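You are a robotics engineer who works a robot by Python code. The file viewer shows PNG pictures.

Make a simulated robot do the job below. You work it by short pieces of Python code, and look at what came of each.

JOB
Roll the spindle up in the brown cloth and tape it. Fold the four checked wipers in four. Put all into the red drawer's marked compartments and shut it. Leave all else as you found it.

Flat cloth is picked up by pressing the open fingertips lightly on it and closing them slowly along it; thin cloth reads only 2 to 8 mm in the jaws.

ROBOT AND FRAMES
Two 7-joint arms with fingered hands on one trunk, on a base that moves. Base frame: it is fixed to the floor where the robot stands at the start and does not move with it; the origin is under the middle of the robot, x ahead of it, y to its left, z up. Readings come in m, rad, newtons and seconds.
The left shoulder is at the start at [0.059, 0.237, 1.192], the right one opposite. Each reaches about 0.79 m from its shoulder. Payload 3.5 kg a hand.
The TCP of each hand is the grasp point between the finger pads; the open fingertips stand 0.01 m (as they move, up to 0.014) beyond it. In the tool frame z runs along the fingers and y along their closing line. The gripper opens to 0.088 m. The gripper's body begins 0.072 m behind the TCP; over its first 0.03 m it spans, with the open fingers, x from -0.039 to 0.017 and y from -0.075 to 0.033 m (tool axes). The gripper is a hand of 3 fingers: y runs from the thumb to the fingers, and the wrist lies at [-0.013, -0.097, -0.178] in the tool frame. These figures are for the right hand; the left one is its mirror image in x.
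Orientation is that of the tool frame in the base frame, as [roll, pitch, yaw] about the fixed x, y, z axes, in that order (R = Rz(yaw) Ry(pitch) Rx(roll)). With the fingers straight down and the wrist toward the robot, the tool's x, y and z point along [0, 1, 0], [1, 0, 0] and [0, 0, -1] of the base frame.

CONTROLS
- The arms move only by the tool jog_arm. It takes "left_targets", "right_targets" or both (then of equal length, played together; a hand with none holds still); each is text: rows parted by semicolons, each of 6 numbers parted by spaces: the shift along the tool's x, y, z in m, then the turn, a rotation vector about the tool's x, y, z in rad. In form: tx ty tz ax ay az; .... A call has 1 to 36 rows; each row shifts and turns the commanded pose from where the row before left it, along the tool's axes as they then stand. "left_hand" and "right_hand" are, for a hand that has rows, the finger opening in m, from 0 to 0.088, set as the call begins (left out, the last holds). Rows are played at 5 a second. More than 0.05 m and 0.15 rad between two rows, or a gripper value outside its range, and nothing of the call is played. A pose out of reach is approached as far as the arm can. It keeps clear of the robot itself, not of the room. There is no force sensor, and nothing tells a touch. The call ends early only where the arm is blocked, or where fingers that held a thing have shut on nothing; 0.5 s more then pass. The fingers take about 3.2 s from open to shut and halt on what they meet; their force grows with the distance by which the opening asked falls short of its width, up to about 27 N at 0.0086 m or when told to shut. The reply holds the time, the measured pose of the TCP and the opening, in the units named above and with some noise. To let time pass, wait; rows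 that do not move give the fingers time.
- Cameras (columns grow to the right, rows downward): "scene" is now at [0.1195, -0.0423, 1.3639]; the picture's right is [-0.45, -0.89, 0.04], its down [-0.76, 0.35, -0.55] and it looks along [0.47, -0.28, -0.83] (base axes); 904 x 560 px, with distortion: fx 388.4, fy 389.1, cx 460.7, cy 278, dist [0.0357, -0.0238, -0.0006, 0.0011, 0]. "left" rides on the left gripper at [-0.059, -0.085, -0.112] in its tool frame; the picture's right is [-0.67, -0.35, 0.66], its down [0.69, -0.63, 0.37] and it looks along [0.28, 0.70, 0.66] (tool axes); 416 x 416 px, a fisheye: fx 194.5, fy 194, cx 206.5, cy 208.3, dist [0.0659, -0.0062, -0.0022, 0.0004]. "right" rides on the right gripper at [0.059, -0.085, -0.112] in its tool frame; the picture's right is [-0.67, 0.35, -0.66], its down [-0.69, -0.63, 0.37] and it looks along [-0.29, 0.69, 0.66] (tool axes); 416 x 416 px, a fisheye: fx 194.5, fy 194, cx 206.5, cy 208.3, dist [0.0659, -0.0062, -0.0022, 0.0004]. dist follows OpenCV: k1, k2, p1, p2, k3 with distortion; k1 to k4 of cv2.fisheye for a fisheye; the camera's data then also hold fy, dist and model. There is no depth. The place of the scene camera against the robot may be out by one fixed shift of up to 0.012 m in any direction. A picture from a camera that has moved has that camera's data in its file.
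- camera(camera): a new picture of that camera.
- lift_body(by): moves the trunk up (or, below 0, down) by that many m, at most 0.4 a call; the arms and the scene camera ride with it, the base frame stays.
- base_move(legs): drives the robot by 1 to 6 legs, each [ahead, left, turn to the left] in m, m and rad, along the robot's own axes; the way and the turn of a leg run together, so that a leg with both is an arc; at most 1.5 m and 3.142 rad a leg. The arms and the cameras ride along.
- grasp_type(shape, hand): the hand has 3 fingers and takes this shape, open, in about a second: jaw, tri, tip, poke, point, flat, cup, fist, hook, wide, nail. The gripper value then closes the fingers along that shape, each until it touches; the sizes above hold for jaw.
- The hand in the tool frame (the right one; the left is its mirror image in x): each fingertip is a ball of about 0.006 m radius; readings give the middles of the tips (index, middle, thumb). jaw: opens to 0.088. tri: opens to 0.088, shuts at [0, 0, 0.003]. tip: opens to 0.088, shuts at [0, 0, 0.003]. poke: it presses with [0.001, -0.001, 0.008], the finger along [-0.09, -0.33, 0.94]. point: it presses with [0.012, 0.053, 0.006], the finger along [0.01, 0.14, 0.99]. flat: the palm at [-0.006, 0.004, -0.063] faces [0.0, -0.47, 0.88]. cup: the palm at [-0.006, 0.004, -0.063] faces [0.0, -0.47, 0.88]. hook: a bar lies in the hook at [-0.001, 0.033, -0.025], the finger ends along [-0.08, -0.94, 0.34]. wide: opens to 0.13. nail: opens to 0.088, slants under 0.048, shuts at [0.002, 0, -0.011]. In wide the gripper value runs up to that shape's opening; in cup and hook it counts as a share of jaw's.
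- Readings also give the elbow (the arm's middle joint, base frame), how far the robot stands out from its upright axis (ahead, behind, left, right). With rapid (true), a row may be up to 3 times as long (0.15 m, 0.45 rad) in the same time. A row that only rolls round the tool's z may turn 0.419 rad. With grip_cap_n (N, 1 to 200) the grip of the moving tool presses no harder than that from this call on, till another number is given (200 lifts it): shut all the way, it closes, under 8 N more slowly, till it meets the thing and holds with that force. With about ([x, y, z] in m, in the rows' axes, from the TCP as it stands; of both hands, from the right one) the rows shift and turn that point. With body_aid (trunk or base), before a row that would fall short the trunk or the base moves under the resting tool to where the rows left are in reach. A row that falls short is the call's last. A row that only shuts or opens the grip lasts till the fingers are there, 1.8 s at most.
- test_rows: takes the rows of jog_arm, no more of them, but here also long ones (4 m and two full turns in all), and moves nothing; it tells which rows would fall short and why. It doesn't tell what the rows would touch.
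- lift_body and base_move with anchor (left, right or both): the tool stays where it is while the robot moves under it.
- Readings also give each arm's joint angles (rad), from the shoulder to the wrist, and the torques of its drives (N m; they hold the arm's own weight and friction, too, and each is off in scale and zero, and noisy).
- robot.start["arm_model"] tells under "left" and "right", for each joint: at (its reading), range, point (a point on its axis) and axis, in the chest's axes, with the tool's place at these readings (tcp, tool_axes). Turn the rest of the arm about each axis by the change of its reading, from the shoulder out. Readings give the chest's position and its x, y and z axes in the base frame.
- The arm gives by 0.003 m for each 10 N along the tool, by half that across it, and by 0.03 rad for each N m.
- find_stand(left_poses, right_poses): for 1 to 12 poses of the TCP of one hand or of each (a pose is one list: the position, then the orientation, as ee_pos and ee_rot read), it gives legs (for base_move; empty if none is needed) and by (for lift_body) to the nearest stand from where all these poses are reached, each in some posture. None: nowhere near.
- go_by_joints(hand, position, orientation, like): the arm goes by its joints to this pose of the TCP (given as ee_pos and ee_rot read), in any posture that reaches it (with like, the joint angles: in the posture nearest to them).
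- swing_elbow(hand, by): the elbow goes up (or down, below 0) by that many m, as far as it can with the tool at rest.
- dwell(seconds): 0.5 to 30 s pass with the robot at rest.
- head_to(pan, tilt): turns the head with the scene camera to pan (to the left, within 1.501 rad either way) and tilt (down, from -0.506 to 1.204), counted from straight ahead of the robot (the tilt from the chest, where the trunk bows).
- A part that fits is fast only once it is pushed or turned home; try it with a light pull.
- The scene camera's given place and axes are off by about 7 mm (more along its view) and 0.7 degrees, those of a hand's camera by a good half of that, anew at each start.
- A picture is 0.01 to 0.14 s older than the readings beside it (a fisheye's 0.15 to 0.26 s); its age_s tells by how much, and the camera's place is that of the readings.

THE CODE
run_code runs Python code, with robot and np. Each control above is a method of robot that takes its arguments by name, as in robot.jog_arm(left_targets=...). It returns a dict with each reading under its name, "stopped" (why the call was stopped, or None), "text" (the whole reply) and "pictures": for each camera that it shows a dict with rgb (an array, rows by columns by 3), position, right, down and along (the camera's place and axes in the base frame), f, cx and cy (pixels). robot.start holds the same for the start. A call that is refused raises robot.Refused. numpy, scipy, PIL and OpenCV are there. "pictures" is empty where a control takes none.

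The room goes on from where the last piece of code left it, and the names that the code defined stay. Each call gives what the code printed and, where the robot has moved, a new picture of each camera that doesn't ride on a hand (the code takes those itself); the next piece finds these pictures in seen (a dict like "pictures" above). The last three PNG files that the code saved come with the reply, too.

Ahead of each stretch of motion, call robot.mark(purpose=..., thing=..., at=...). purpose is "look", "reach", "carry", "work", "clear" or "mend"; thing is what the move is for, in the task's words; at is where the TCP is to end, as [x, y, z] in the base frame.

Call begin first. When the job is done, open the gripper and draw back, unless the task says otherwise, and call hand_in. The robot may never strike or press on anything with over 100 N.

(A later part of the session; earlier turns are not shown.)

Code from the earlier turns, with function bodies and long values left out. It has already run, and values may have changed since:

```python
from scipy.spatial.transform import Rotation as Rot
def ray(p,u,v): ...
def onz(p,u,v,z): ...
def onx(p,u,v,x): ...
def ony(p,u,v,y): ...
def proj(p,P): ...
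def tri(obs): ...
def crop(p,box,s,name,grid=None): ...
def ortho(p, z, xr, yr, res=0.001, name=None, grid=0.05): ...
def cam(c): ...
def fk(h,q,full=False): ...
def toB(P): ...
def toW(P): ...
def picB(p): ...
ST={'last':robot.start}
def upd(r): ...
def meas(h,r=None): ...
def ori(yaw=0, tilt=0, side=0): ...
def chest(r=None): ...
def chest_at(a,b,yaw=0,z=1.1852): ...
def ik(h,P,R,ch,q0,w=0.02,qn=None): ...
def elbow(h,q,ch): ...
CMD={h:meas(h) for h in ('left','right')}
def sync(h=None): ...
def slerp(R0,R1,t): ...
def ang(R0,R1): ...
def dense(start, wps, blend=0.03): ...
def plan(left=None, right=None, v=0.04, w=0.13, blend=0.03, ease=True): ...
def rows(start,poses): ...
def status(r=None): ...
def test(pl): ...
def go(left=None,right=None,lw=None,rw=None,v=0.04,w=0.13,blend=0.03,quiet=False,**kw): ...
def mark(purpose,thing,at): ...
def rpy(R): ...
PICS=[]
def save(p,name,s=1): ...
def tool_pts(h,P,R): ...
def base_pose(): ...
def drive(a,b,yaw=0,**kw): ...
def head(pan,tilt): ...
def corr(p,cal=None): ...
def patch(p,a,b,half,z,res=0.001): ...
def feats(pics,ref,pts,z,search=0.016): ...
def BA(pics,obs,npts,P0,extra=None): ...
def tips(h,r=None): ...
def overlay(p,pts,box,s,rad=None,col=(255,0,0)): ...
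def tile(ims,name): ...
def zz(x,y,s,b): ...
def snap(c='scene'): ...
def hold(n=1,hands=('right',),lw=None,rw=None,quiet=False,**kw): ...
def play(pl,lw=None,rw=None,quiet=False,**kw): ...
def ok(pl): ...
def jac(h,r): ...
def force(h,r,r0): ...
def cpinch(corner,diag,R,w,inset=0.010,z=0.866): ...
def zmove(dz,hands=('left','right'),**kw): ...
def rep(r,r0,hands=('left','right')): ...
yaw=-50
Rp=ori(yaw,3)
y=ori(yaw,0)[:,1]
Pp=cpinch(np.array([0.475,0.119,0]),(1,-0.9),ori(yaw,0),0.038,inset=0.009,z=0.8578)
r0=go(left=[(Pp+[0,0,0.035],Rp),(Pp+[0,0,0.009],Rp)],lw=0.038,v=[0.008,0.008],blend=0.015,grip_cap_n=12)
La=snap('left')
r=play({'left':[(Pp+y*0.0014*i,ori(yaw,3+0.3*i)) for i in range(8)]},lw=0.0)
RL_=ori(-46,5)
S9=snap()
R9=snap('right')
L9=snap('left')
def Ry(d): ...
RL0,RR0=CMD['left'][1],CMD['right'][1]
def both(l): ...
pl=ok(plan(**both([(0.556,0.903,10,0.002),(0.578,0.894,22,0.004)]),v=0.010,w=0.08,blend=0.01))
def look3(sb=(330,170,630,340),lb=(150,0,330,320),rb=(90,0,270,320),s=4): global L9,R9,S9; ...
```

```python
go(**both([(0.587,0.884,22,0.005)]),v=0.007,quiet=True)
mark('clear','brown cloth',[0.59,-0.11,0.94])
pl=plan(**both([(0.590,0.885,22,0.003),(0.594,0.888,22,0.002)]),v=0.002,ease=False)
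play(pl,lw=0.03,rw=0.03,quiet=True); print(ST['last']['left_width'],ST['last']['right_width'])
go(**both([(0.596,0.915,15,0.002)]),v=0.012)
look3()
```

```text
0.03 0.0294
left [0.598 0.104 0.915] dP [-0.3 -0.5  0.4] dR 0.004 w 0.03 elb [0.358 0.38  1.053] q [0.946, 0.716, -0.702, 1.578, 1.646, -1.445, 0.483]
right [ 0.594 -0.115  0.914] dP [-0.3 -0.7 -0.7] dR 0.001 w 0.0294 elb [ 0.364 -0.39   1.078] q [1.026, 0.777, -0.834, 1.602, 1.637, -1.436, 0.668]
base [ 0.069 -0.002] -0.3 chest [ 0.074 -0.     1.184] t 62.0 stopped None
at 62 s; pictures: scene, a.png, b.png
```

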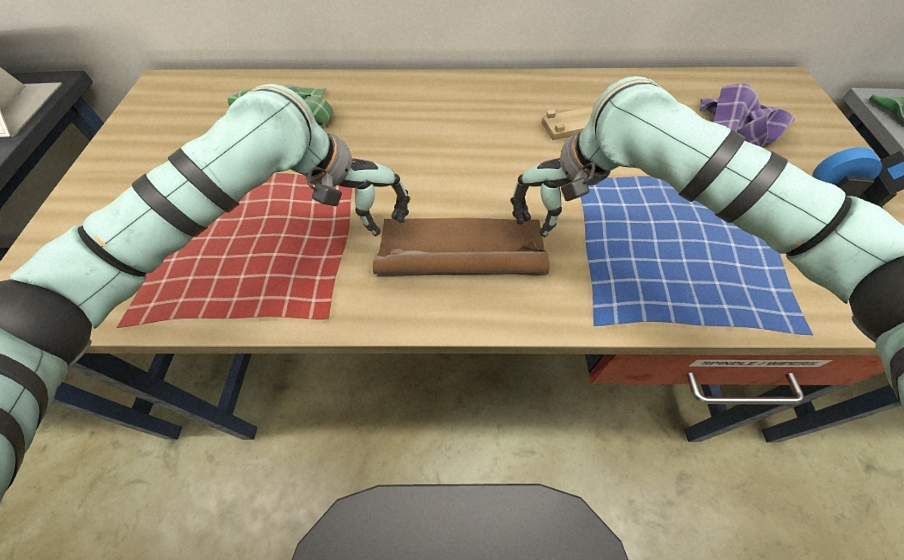

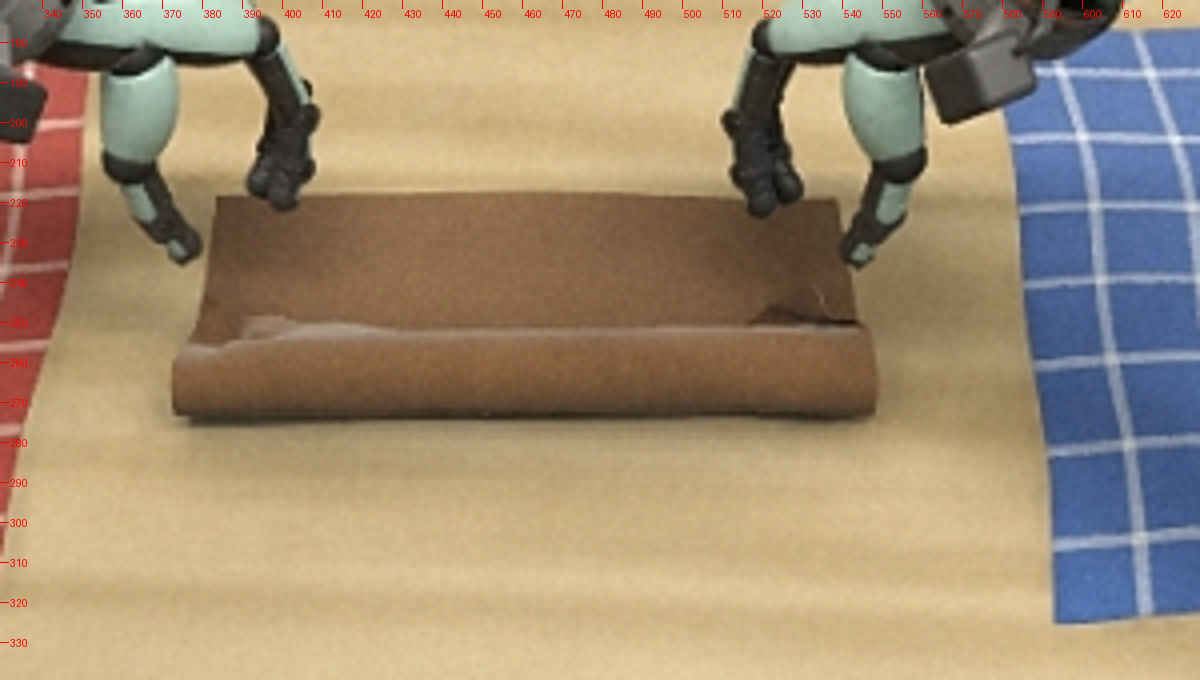

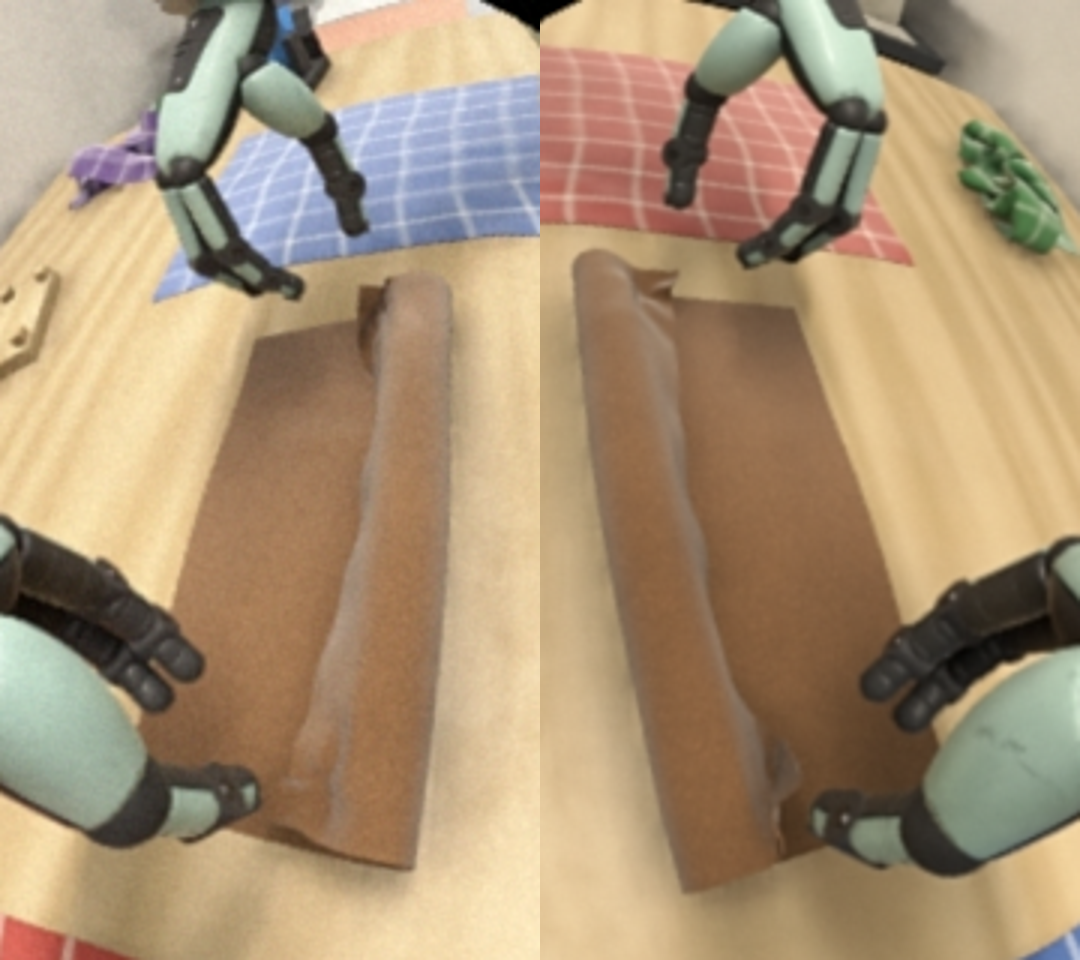

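```python
RLf,RRf=ori(-16,28),ori(14,28)
PLf=np.array([0.495,0.066,0.915]);PRf=np.array([0.492,-0.076,0.915])
pl=ok(plan(left=[([0.55,0.09,0.93],slerp(CMD['left'][1],RLf,0.45)),(PLf,RLf)],right=[([0.547,-0.10,0.93],slerp(CMD['right'][1],RRf,0.45)),(PRf,RRf)]))
mark('reach','brown cloth',PRf)
play(pl,quiet=True)
upd(robot.grasp_type(shape='flat',hand='left')); r=upd(robot.grasp_type(shape='flat',hand='right')); status()
print(r['left_fingertips'],r['right_fingertips']); print(tips('left'),tips('right'))
look3((300,150,640,400),(0,0,416,416),(0,0,416,416),3.5)
```

```text
8 rows: every row is in reach
left fingertips at the last pose, as now bent (base frame): [[0.499, 0.129, 0.922], [0.501, 0.143, 0.922], [0.462, 0.139, 0.903]]
right fingertips at the last pose, as now bent (base frame): [[0.515, 0.008, 0.921], [0.519, -0.006, 0.922], [0.48, -0.012, 0.902]]
left [0.494 0.066 0.915] dP [-0.5 -0.2  0.5] dR 0.003 w 0.0 elb [0.222 0.37  0.929] q [0.379, 0.546, -0.796, 2.316, 0.202, -1.484, 1.297]
right [ 0.492 -0.077  0.915] dP [-0.2 -0.7 -0.4] dR 0.005 w 0.0806 elb [ 0.245 -0.397  0.957] q [0.48, 0.665, -0.913, 2.337, 0.208, -1.548, 1.511]
base [ 0.069 -0.002] -0.3 chest [ 0.072 -0.     1.184] t 65.9 stopped None
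[[-0.009, 0.0784, -0.0181], [0.0084, 0.0884, -0.0162], [-0.0338, 0.0466, -0.0393]] [[0.0091, 0.0768, -0.0165], [-0.009, 0.0868, -0.0144], [0.0389, 0.045, -0.0373]]
[[0.55  0.04  0.968]
 [0.565 0.054 0.971]
 [0.507 0.027 0.972]] [[ 0.548 -0.053  0.965]
 [ 0.562 -0.068  0.968]
 [ 0.504 -0.034  0.969]]
at 66 s; pictures: scene, a.png
```

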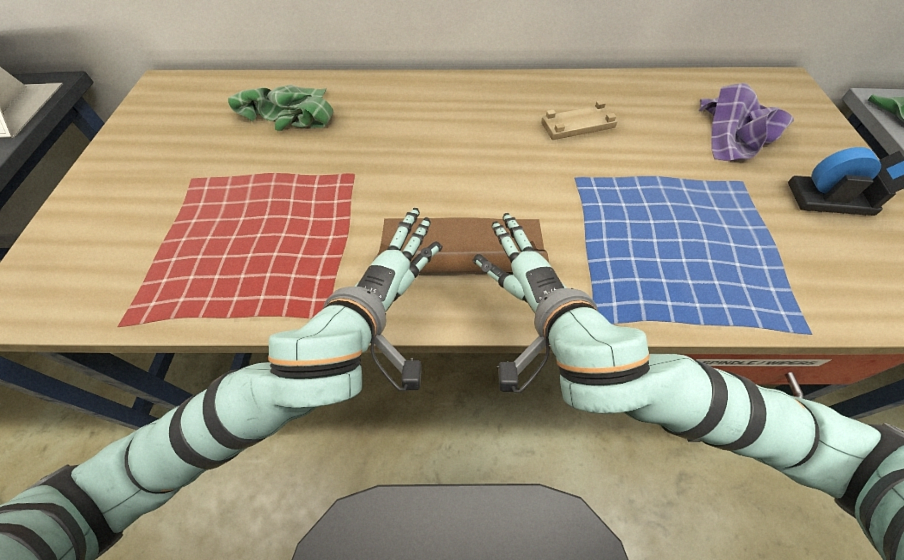

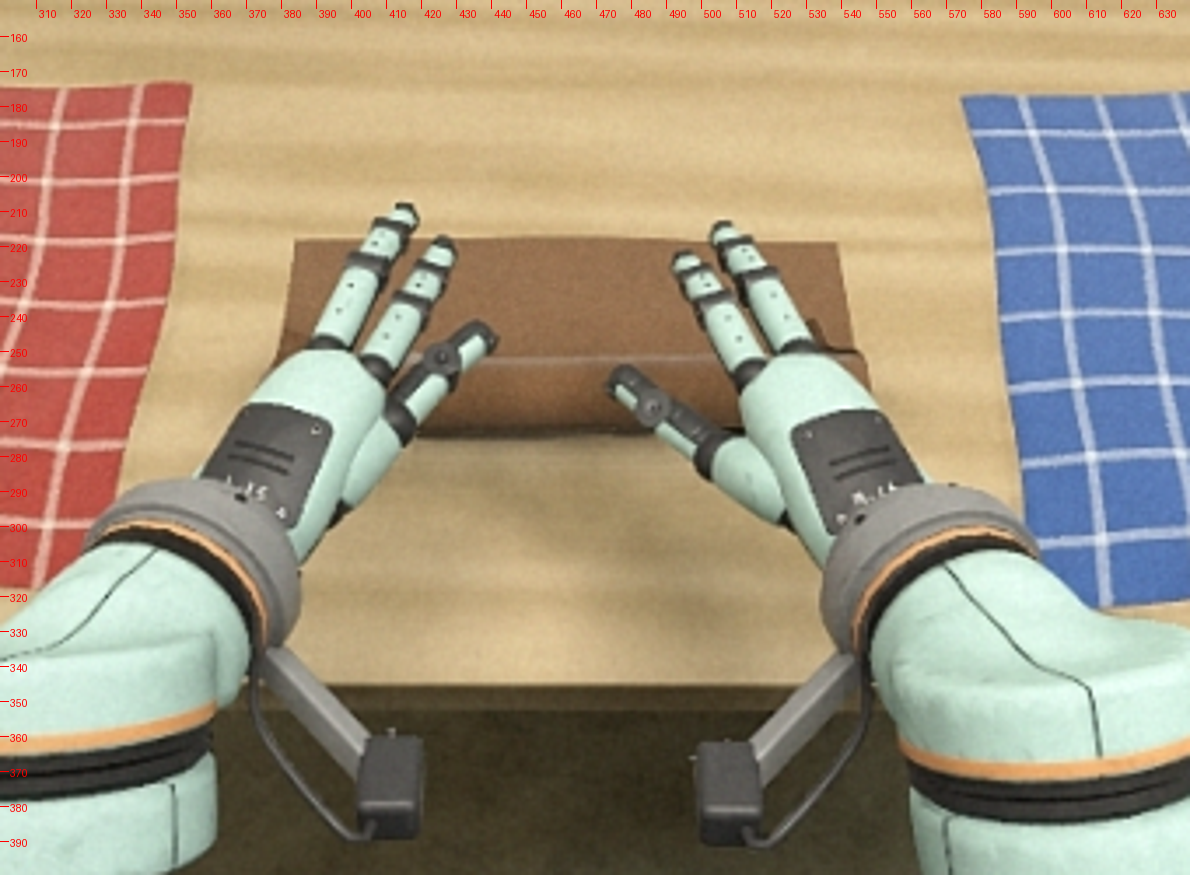

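```python
R9=snap('right');L9=snap('left')
tile([overlay(L9,[],(0,0,416,416),2),overlay(R9,[],(0,0,416,416),2)],'b.png')
for h in ('left','right'):
    P,R=meas(h); f=R@np.array([0,0.883,0.469]); n=R@np.array([0,-0.469,0.883])
    print(h,[(round(float((t-P)@f),4),round(float((t-P)@n),4)) for t in tips(h)])
S8b=corr([p for p in PICS if p['cam']=='scene'][-2])
for z in (0.867,):
    print([onz(S8b,u,v,z) for u,v in [(420,262.5),(460,262),(500,261.7)]])
print('dia',np.arccos(ray(S8b,460,251.5)[1]@ray(S8b,460,272.5)[1])*np.linalg.norm(onz(S8b,460,262,0.867)-S8b['position']))
```

```text
left [(0.0607, -0.0528), (0.0705, -0.0558), (0.0227, -0.0566)]
right [(0.0601, -0.0506), (0.0699, -0.0534), (0.0222, -0.054)]
[array([0.558, 0.057, 0.867]), array([ 0.558, -0.005,  0.867]), array([ 0.557, -0.067,  0.867])]
dia 0.032538809055525156
at 66 s; pictures: b.png
```

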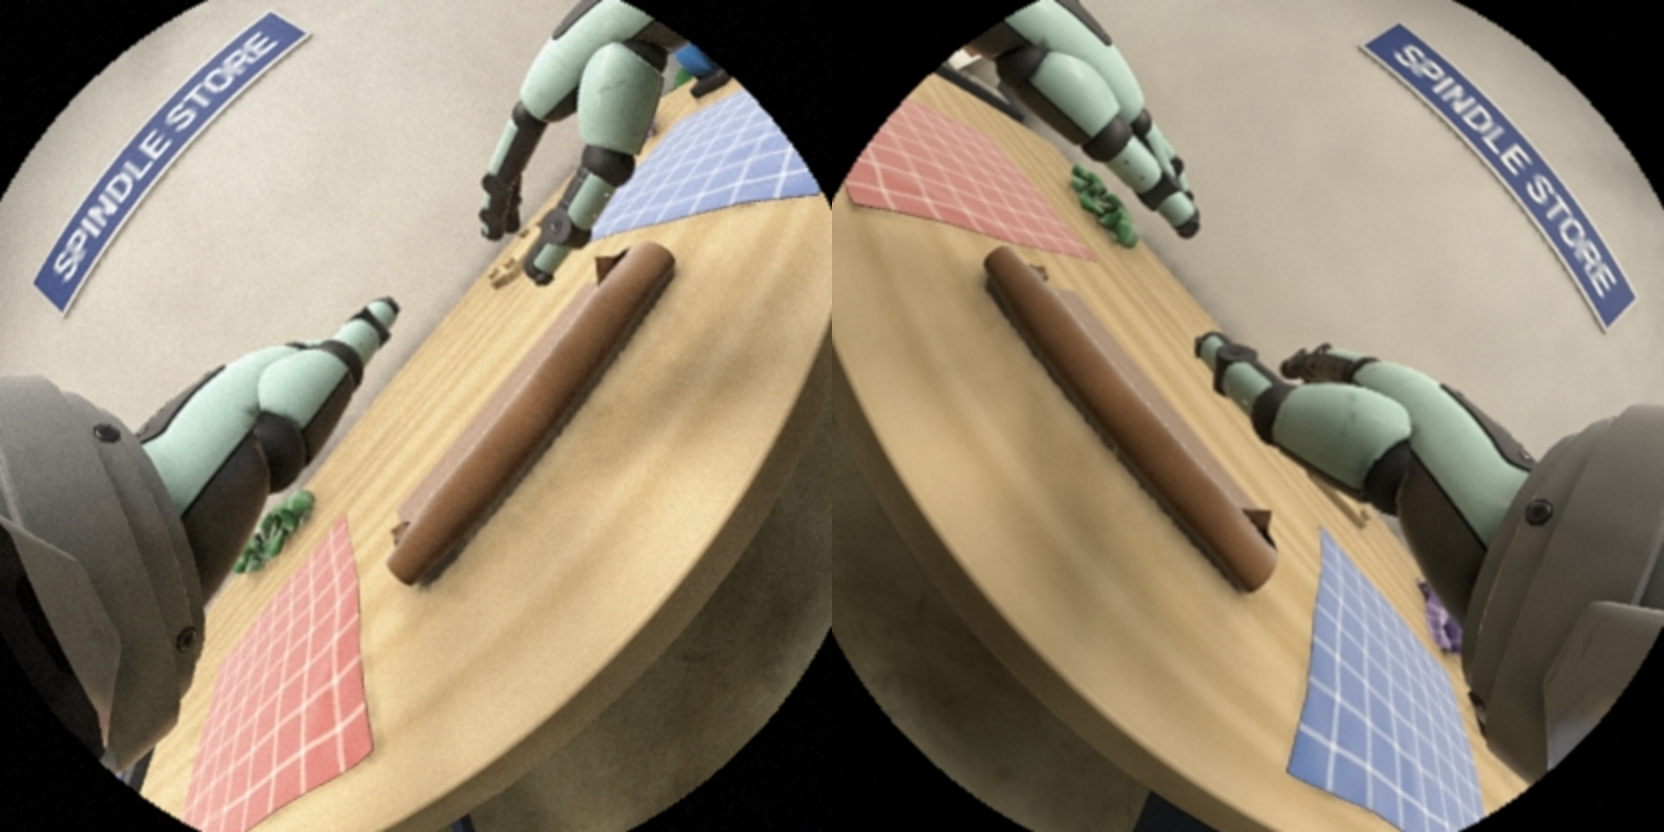

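```python
RLf,RRf=ori(-16,30),ori(14,30)
PLf=np.array([0.509,0.066,0.846]);PRf=np.array([0.508,-0.076,0.846])
pl=ok(plan(left=[(PLf,RLf)],right=[(PRf,RRf)],v=0.025))
r0=play(pl); print(r0['left_fingertips'],r0['right_fingertips']);print(tips('left'),tips('right'))
def touch(r0,hands=('left','right'),step=0.003,n=6,thr=1.5):
    done=set()
    for i in range(n):
        hs=[h for h in hands if h not in done]
        if not hs: break
        r=zmove(-step,hs); rep(r,r0,hs)
        for h in hs:
            if force(h,r,r0)[2]>thr: done.add(h)
    return r
def jac(h,r,pt=None):
    P,Rt,pts,axs=fk(h,np.array(r[h+'_joint angles']),True); Rc=chest(r)[1]
    P=P+Rt@np.array(FPT[h])
    return np.array([Rc@np.cross(axs[i],P-pts[i]) for i in range(7)])
FPT={'left':[0,0.075,-0.015],'right':[0,0.075,-0.015]}
r=touch(r0)
status()
```

```text
4 rows: every row is in reach
left fingertips at the last pose, as now bent (base frame): [[0.552, 0.122, 0.901], [0.564, 0.138, 0.905], [0.51, 0.102, 0.904]]
right fingertips at the last pose, as now bent (base frame): [[0.564, 0.028, 0.899], [0.58, 0.015, 0.901], [0.517, 0.041, 0.901]]
left [0.508 0.066 0.846] dP [-0.5  0.2  0.2] dR 0.004 w 0.0 elb [0.205 0.376 0.926] q [0.332, 0.567, -0.885, 2.105, -0.086, -1.182, 1.365]
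right [ 0.507 -0.077  0.845] dP [-0.5 -1.1 -0.7] dR 0.004 w 0.0 elb [ 0.233 -0.398  0.951] q [0.447, 0.67, -1.021, 2.117, -0.073, -1.281, 1.593]
base [ 0.069 -0.002] -0.3 chest [ 0.072 -0.     1.184] t 67.3 stopped None
[[-0.0093, 0.0781, -0.0177], [0.0084, 0.0884, -0.0162], [-0.0351, 0.0472, -0.0401]] [[0.0093, 0.0811, -0.0195], [-0.0095, 0.0898, -0.0165], [0.0348, 0.0473, -0.0395]]
[[0.562 0.041 0.9  ]
 [0.577 0.055 0.904]
 [0.519 0.027 0.904]] [[ 0.564 -0.053  0.903]
 [ 0.577 -0.069  0.904]
 [ 0.52  -0.038  0.903]]
left cmd 0.8430 meas 0.8435 F [ 1.5 -0.8 -0.4] dt [-0.7   0.18 -0.03  0.21 -0.02 -0.01  0.  ] [-0.018 -0.016 -0.039]
right cmd 0.8430 meas 0.8424 F [ 1.7  0.6 -0.6] dt [-0.51 -0.45 -0.13  0.32 -0.04 -0.03  0.01] [-0.019 -0.017 -0.04 ]
left cmd 0.8400 meas 0.8400 F [ 1.4 -0.5 -0.5] dt [-0.89 -0.1  -0.17  0.15 -0.08  0.07  0.04] [-0.018 -0.016 -0.039]
right cmd 0.8400 meas 0.8400 F [ 0.9  0.3 -0.3] dt [-0.46 -0.35 -0.03  0.15 -0.03 -0.01  0.01] [-0.019 -0.017 -0.04 ]
left cmd 0.8370 meas 0.8376 F [ 1.9 -0.9 -0.5] dt [-0.77  0.14 -0.06  0.27 -0.02 -0.02  0.02] [-0.018 -0.016 -0.04 ]
right cmd 0.8370 meas 0.8364 F [ 1.3  0.7 -0.5] dt [-0.43 -0.43 -0.11  0.17 -0.07 -0.07  0.  ] [-0.019 -0.017 -0.04 ]
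left cmd 0.8340 meas 0.8342 F [ 1.8 -0.8 -0.4] dt [-0.98  0.08 -0.22  0.11 -0.07  0.03  0.02] [-0.018 -0.016 -0.04 ]
right cmd 0.8340 meas 0.8334 F [ 2.7  1.5 -0.9] dt [-0.86 -0.31 -0.17  0.38 -0.09 -0.12  0.  ] [-0.019 -0.017 -0.04 ]
left cmd 0.8310 meas 0.8317 F [ 2.  -0.8 -0.6] dt [-0.72  0.31 -0.2   0.24 -0.06  0.02 -0.01] [-0.018 -0.016 -0.04 ]
right cmd 0.8310 meas 0.8308 F [ 0.9  0.6 -0.3] dt [-0.05 -0.66 -0.25 -0.02 -0.06 -0.1   0.01] [-0.019 -0.017 -0.04 ]
left cmd 0.8280 meas 0.8291 F [ 1.9 -0.7  1.2] dt [-1.76  0.98 -0.67 -0.55  0.19  0.02  0.  ] [-0.019 -0.016 -0.04 ]
right cmd 0.8280 meas 0.8276 F [0.6 0.  0.2] dt [-0.71 -0.33 -0.33 -0.17  0.01  0.05  0.01] [-0.021 -0.017 -0.04 ]
left [0.508 0.066 0.829] dP [-0.5 -0.4  1.1] dR 0.004 w 0.0 elb [0.2   0.374 0.923] q [0.316, 0.557, -0.899, 2.053, -0.152, -1.122, 1.382]
right [ 0.507 -0.077  0.828] dP [-1.1 -0.8 -0.4] dR 0.004 w 0.0 elb [ 0.228 -0.395  0.947] q [0.429, 0.658, -1.037, 2.066, -0.136, -1.23, 1.611]
base [ 0.069 -0.002] -0.3 chest [ 0.072 -0.     1.184] t 71.3 stopped None
at 71 s; pictures: scene
```

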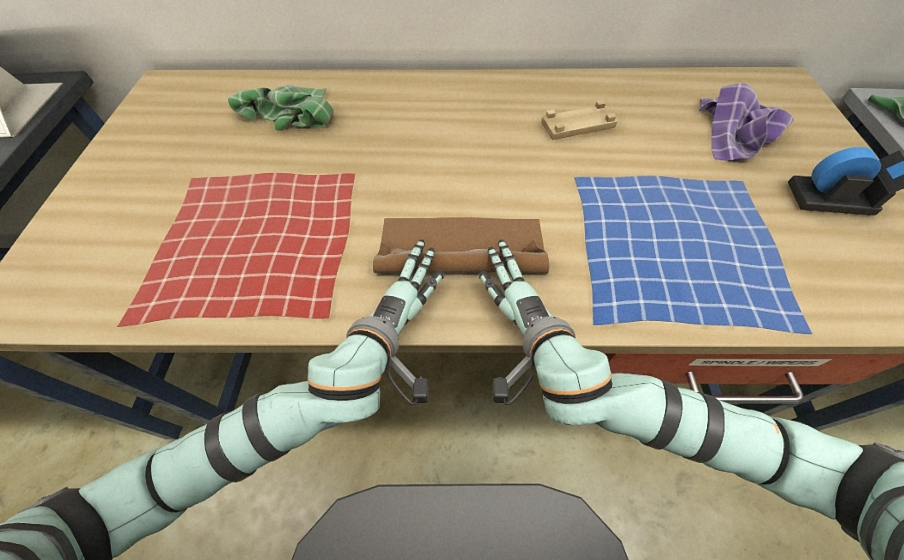

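```python
mark('work','brown cloth',[0.61,-0.078,0.826])
fw=np.array([np.cos(np.radians(-0.7)),np.sin(np.radians(-0.7)),0])
def stroke(d,dz=0,v=0.01):
    return go(**{h:[(CMD[h][0]+fw*d+[0,0,dz],CMD[h][1])] for h in ('left','right')},v=v,quiet=True)
r=zmove({'left':-0.0015,'right':-0.003}); rep(r,r0)
r=stroke(0.05); rep(r,r0); status()
def look3(sb=(330,170,630,340),lb=(0,0,416,416),rb=(0,0,416,416),s=4,hs=2):
    global S9,R9,L9
    S9=snap();R9=snap('right');L9=snap('left')
    crop(S9,sb,s,'a.png',10)
    tile([overlay(L9,[],lb,hs),overlay(R9,[],rb,hs)],'b.png')
look3()
```

```text
left cmd 0.8265 meas 0.8267 F [ 0.8 -0.5 -0.1] dt [-0.34 -0.2  -0.06  0.02 -0.01 -0.06 -0.03] [-0.022 -0.016 -0.04 ]
right cmd 0.8250 meas 0.8249 F [2.3 1.1 1.3] dt [-1.69  0.13 -0.85 -0.42  0.31 -0.06 -0.01] [-0.023 -0.017 -0.04 ]
left cmd 0.8265 meas 0.8275 F [-0.4 -0.3 -0.6] dt [ 0.44  0.38  0.39  0.12 -0.1  -0.03  0.03] [-0.02  -0.016 -0.04 ]
right cmd 0.8250 meas 0.8258 F [0.1 1.  1.3] dt [-0.42  0.25 -0.35 -0.7   0.22 -0.25 -0.07] [-0.02  -0.017 -0.04 ]
left [0.558 0.065 0.828] dP [-0.5 -0.1  1. ] dR 0.004 w 0.0 elb [0.237 0.366 0.934] q [0.438, 0.545, -0.878, 1.906, -0.082, -1.051, 1.374]
right [ 0.558 -0.078  0.826] dP [ 0.1 -1.   0.8] dR 0.006 w 0.0806 elb [ 0.26  -0.387  0.959] q [0.539, 0.642, -1.016, 1.916, -0.087, -1.126, 1.6]
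base [ 0.069 -0.002] -0.3 chest [ 0.072 -0.     1.184] t 74.0 stopped None
at 74 s; pictures: scene, a.png, b.png
```

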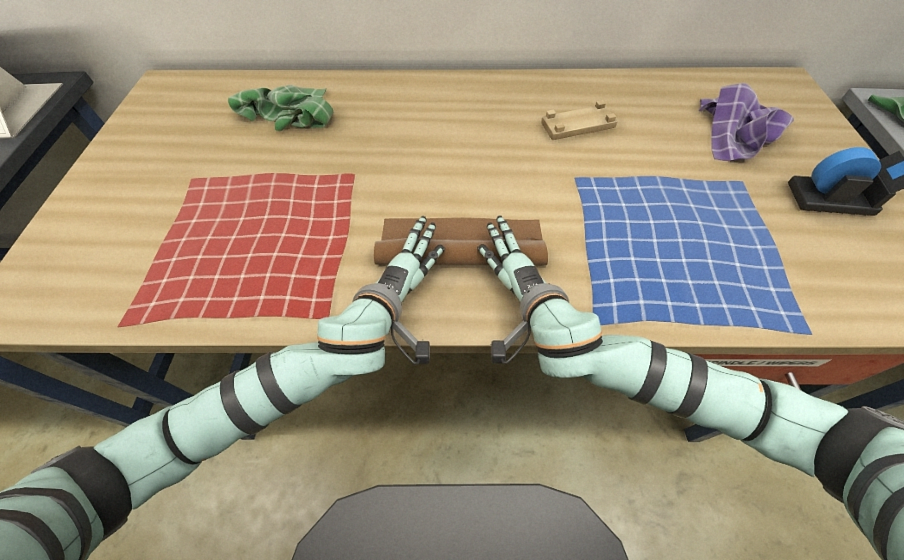

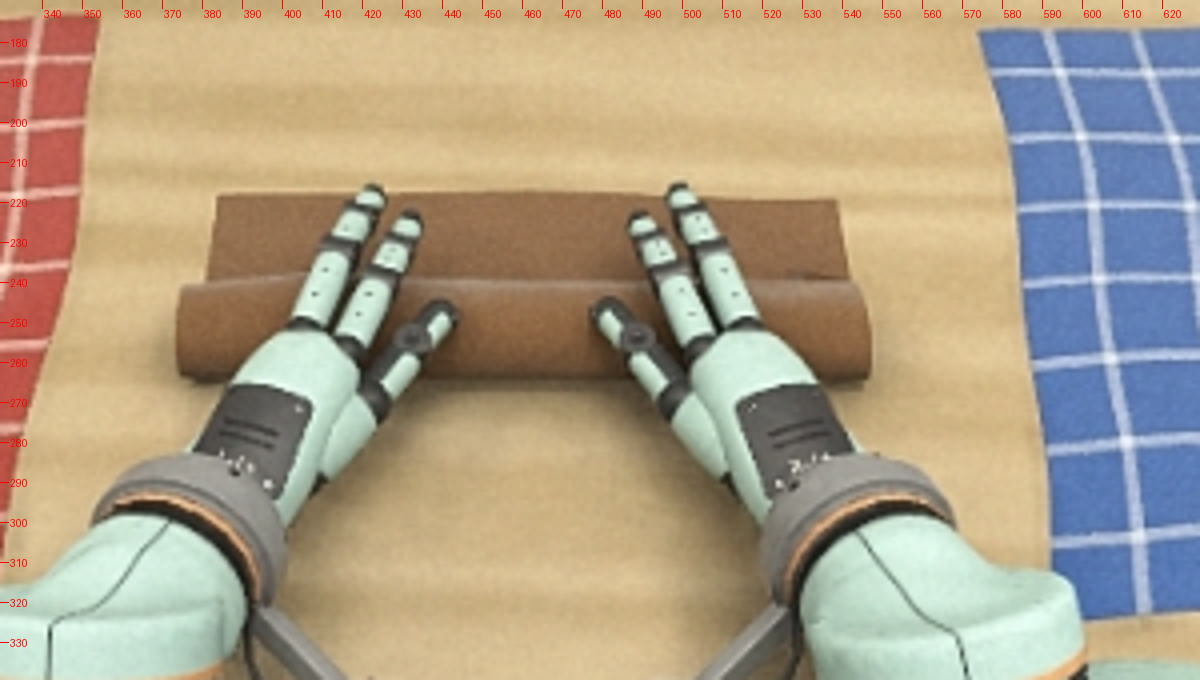

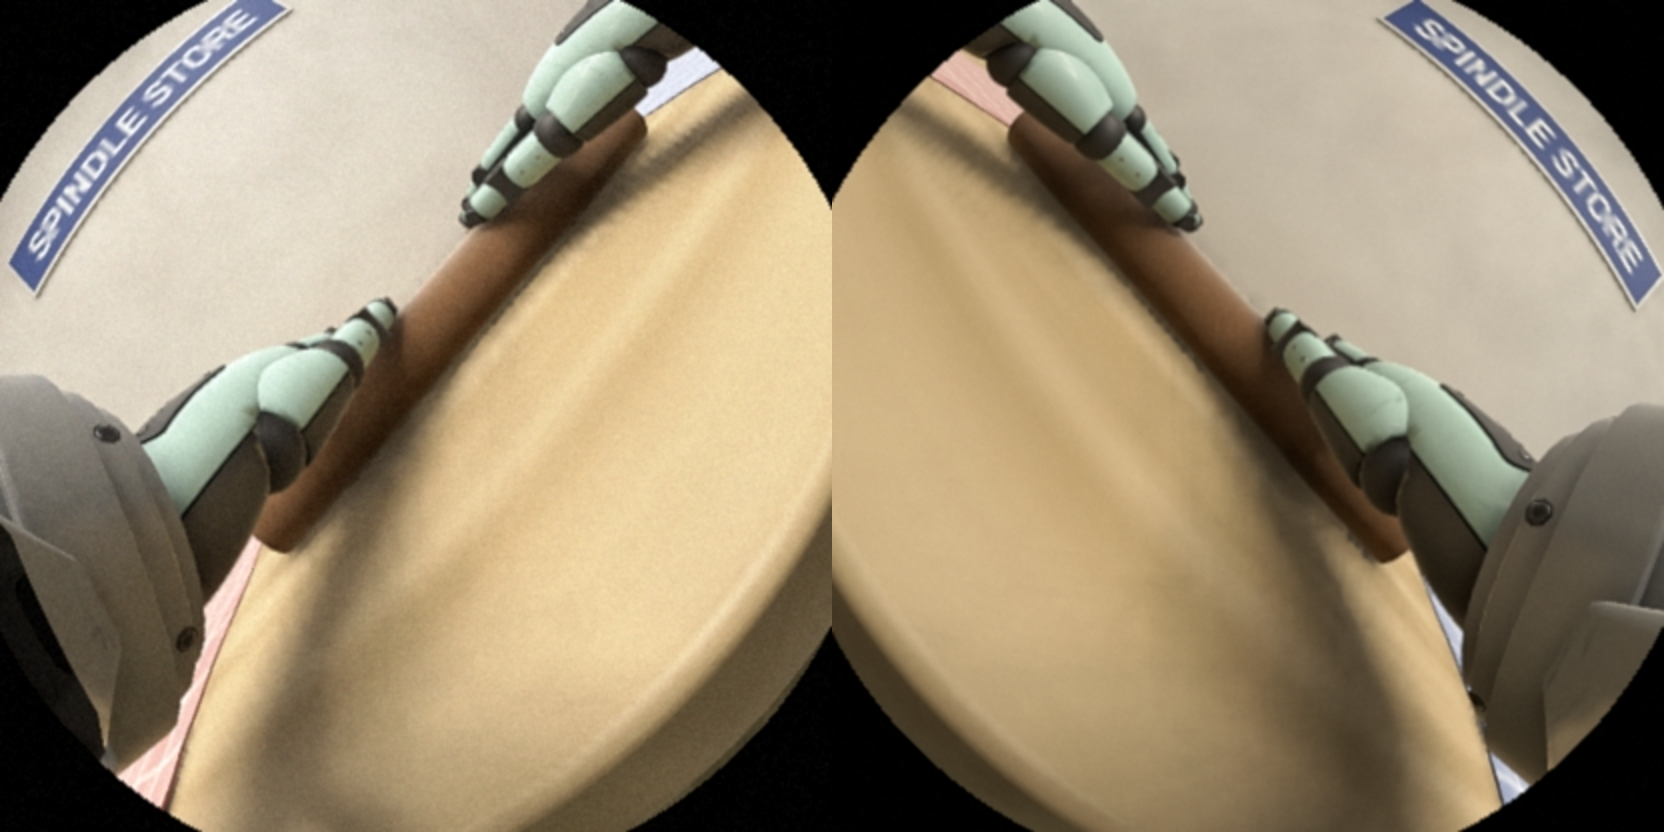

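```python
r=stroke(0.06); rep(r,r0); status()
look3()
def rollpos(S,cols=(385,460,535),zc=0.8675):
    pass
```

```text
left cmd 0.8265 meas 0.8296 F [-5.8  1.1  3.9] dt [ 0.35  1.46 -0.37 -2.1   0.25 -0.33 -0.14] [-0.02  -0.016 -0.039]
right cmd 0.8250 meas 0.8292 F [-4.4 -1.   9.7] dt [-2.69  1.25 -3.16 -3.46  1.34 -0.25 -0.42] [-0.02  -0.017 -0.039]
left [0.619 0.064 0.83 ] dP [-0.5 -1.2  3.1] dR 0.003 w 0.0 elb [0.279 0.35  0.951] q [0.583, 0.515, -0.864, 1.698, -0.024, -0.929, 1.349]
right [ 0.617 -0.079  0.829] dP [-0.5 -1.1  4.2] dR 0.011 w 0.0806 elb [ 0.297 -0.372  0.978] q [0.679, 0.618, -1.016, 1.719, -0.028, -0.997, 1.585]
base [ 0.069 -0.002] -0.3 chest [ 0.07  -0.     1.185] t 76.2 stopped None
at 76 s; pictures: scene, a.png, b.png
```

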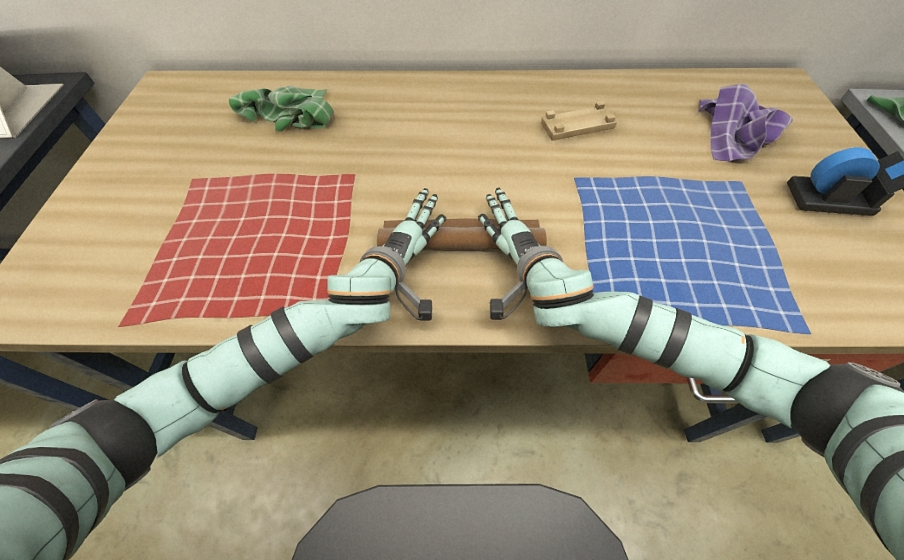

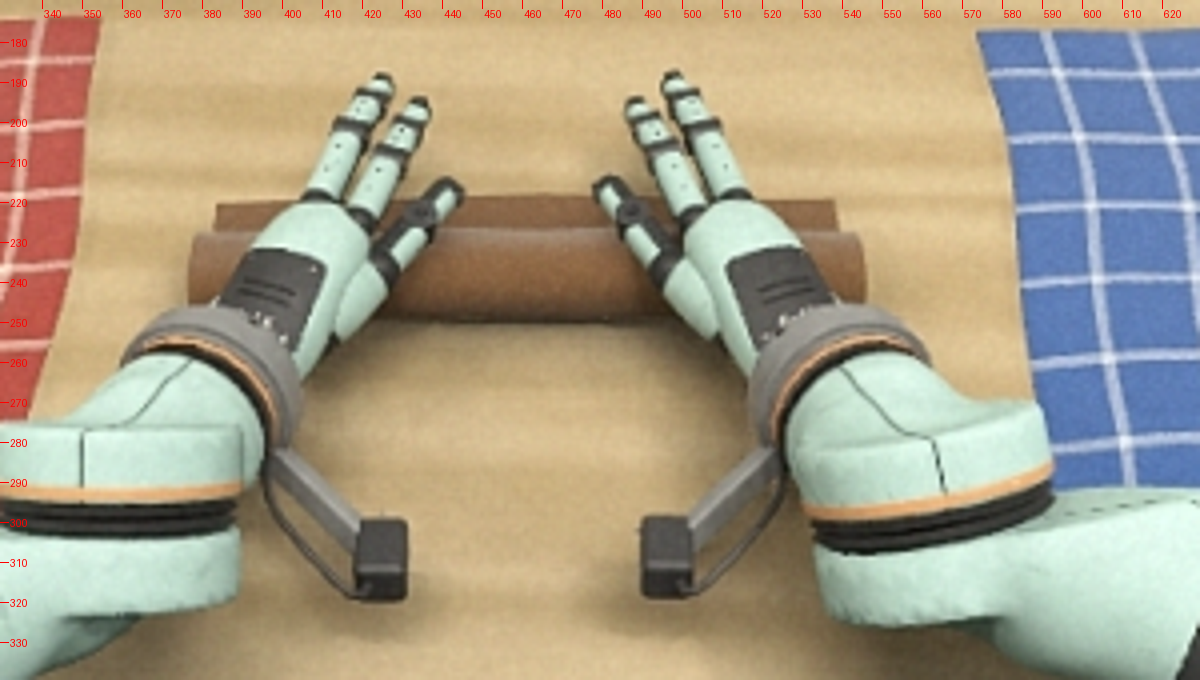

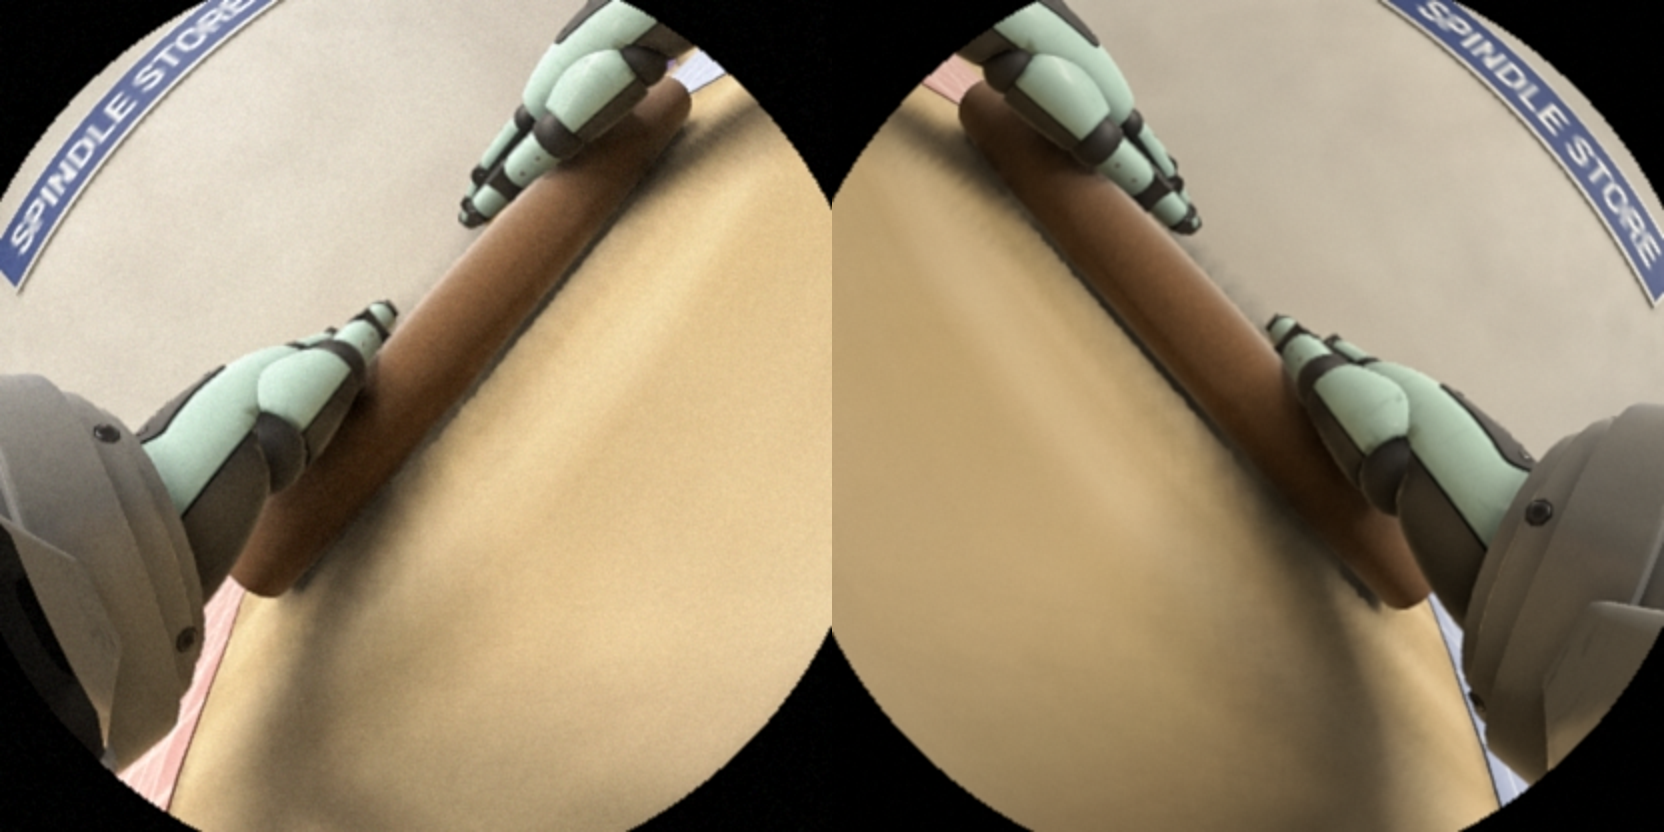

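```python
def back(a):
    w={}
    for h in ('left','right'):
        P,R=CMD[h]; b=0.066 if h=='left' else -0.076
        w[h]=[(np.array([P[0]-0.002,P[1],0.850]),R),(np.array([a,b,0.846]),R)]
    return go(**w,v=[0.012,0.025],blend=0.008,quiet=True)
r0=back(0.563); status()
look3()
ortho(S9,0.868,(0.52,0.72),(-0.2,0.2),0.0004,'c.png',0.02)
```

```text
left [0.563 0.066 0.847] dP [-0.1 -0.1  1.2] dR 0.002 w 0.0 elb [0.247 0.369 0.94 ] q [0.468, 0.562, -0.864, 1.95, -0.01, -1.101, 1.361]
right [ 0.563 -0.078  0.846] dP [ 0.3 -1.8  0.2] dR 0.003 w 0.0806 elb [ 0.271 -0.39   0.968] q [0.578, 0.663, -1.009, 1.96, -0.012, -1.178, 1.592]
base [ 0.069 -0.002] -0.3 chest [ 0.073 -0.     1.184] t 78.0 stopped None
at 78 s; pictures: scene, a.png, b.png, c.png
```

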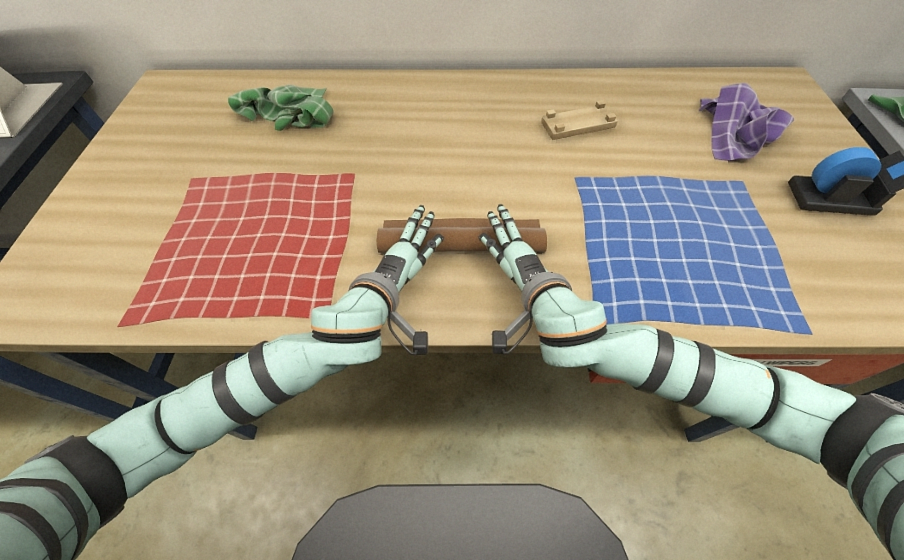

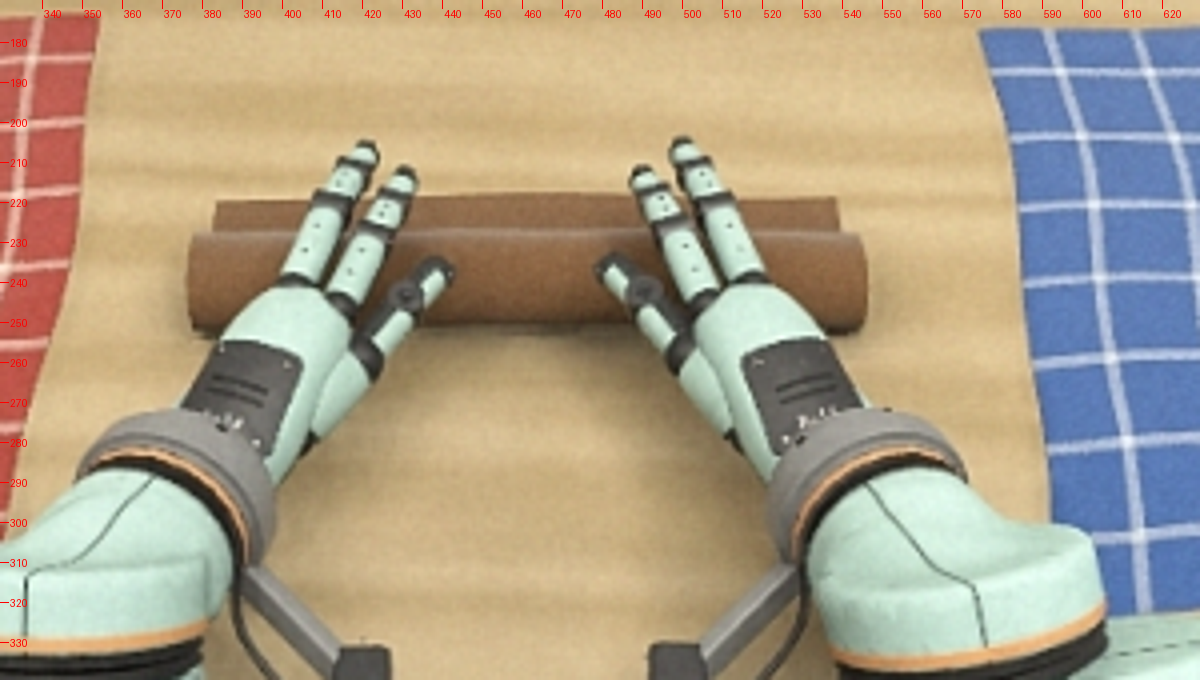

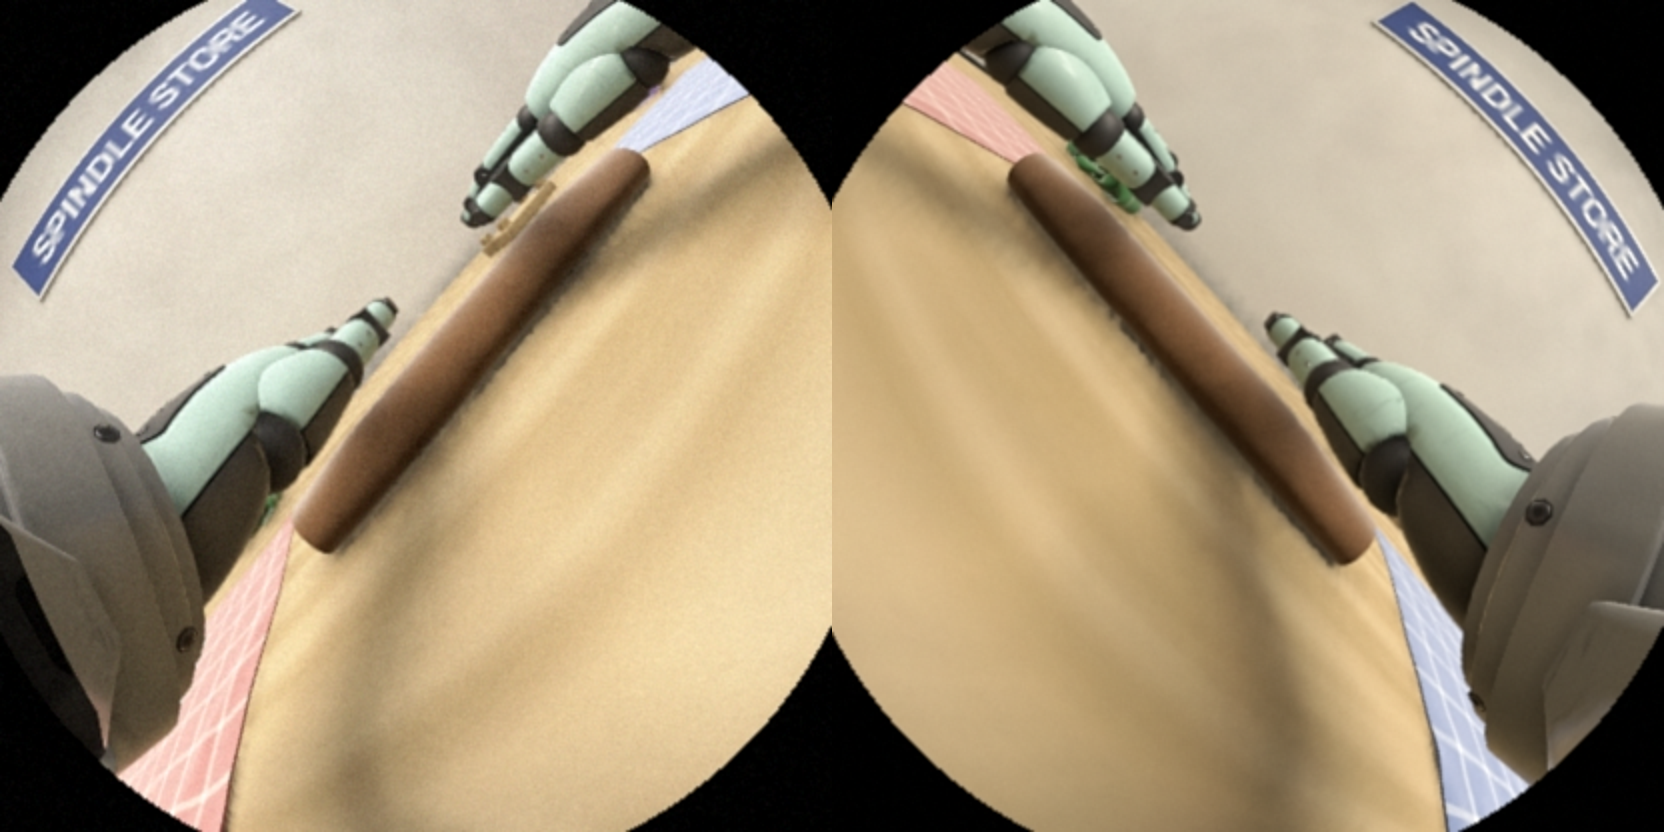

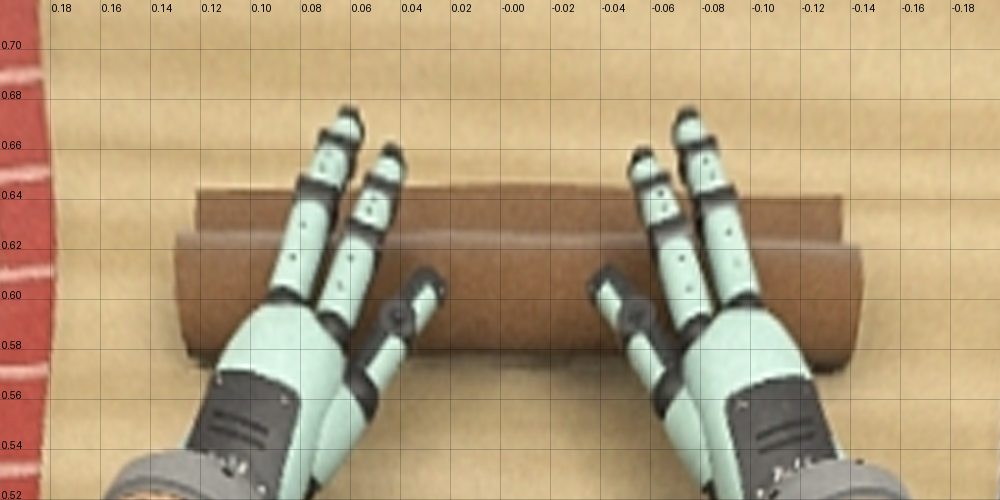

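```python
def rollstroke(a0,d,z0=0.8265,rise=0.003):
    w={}
    for h in ('left','right'):
        P,R=CMD[h]; b=0.066 if h=='left' else -0.076; s=np.array([a0,b,z0])
        w[h]=[(s,R),(s+fw*min(d*0.6,0.06)+[0,0,0.0005],R),(s+fw*d+[0,0,rise],R)]
    return go(**w,v=[0.008,0.012,0.012],blend=0.002,quiet=True)
r=rollstroke(0.553,0.125); rep(r,r0); status()
look3()
```

```text
left cmd 0.8295 meas 0.8320 F [-4.7  0.5  2.6] dt [ 1.18  1.74 -0.18 -1.26  0.21 -0.33 -0.07] [-0.02  -0.016 -0.039]
right cmd 0.8295 meas 0.8322 F [-3.7  0.6  4.5] dt [-0.78  1.15 -1.19 -2.1   0.47 -0.44 -0.16] [-0.02  -0.017 -0.039]
left [0.677 0.064 0.832] dP [-0.7 -0.9  2.5] dR 0.004 w 0.0 elb [0.317 0.332 0.972] q [0.73, 0.482, -0.873, 1.47, 0.019, -0.799, 1.319]
right [ 0.678 -0.078  0.832] dP [ 0.1 -0.6  2.7] dR 0.005 w 0.0806 elb [ 0.334 -0.35   0.999] q [0.824, 0.572, -1.042, 1.485, 0.005, -0.853, 1.566]
base [ 0.069 -0.002] -0.3 chest [ 0.072 -0.     1.185] t 81.5 stopped None
at 82 s; pictures: scene, a.png, b.png
```

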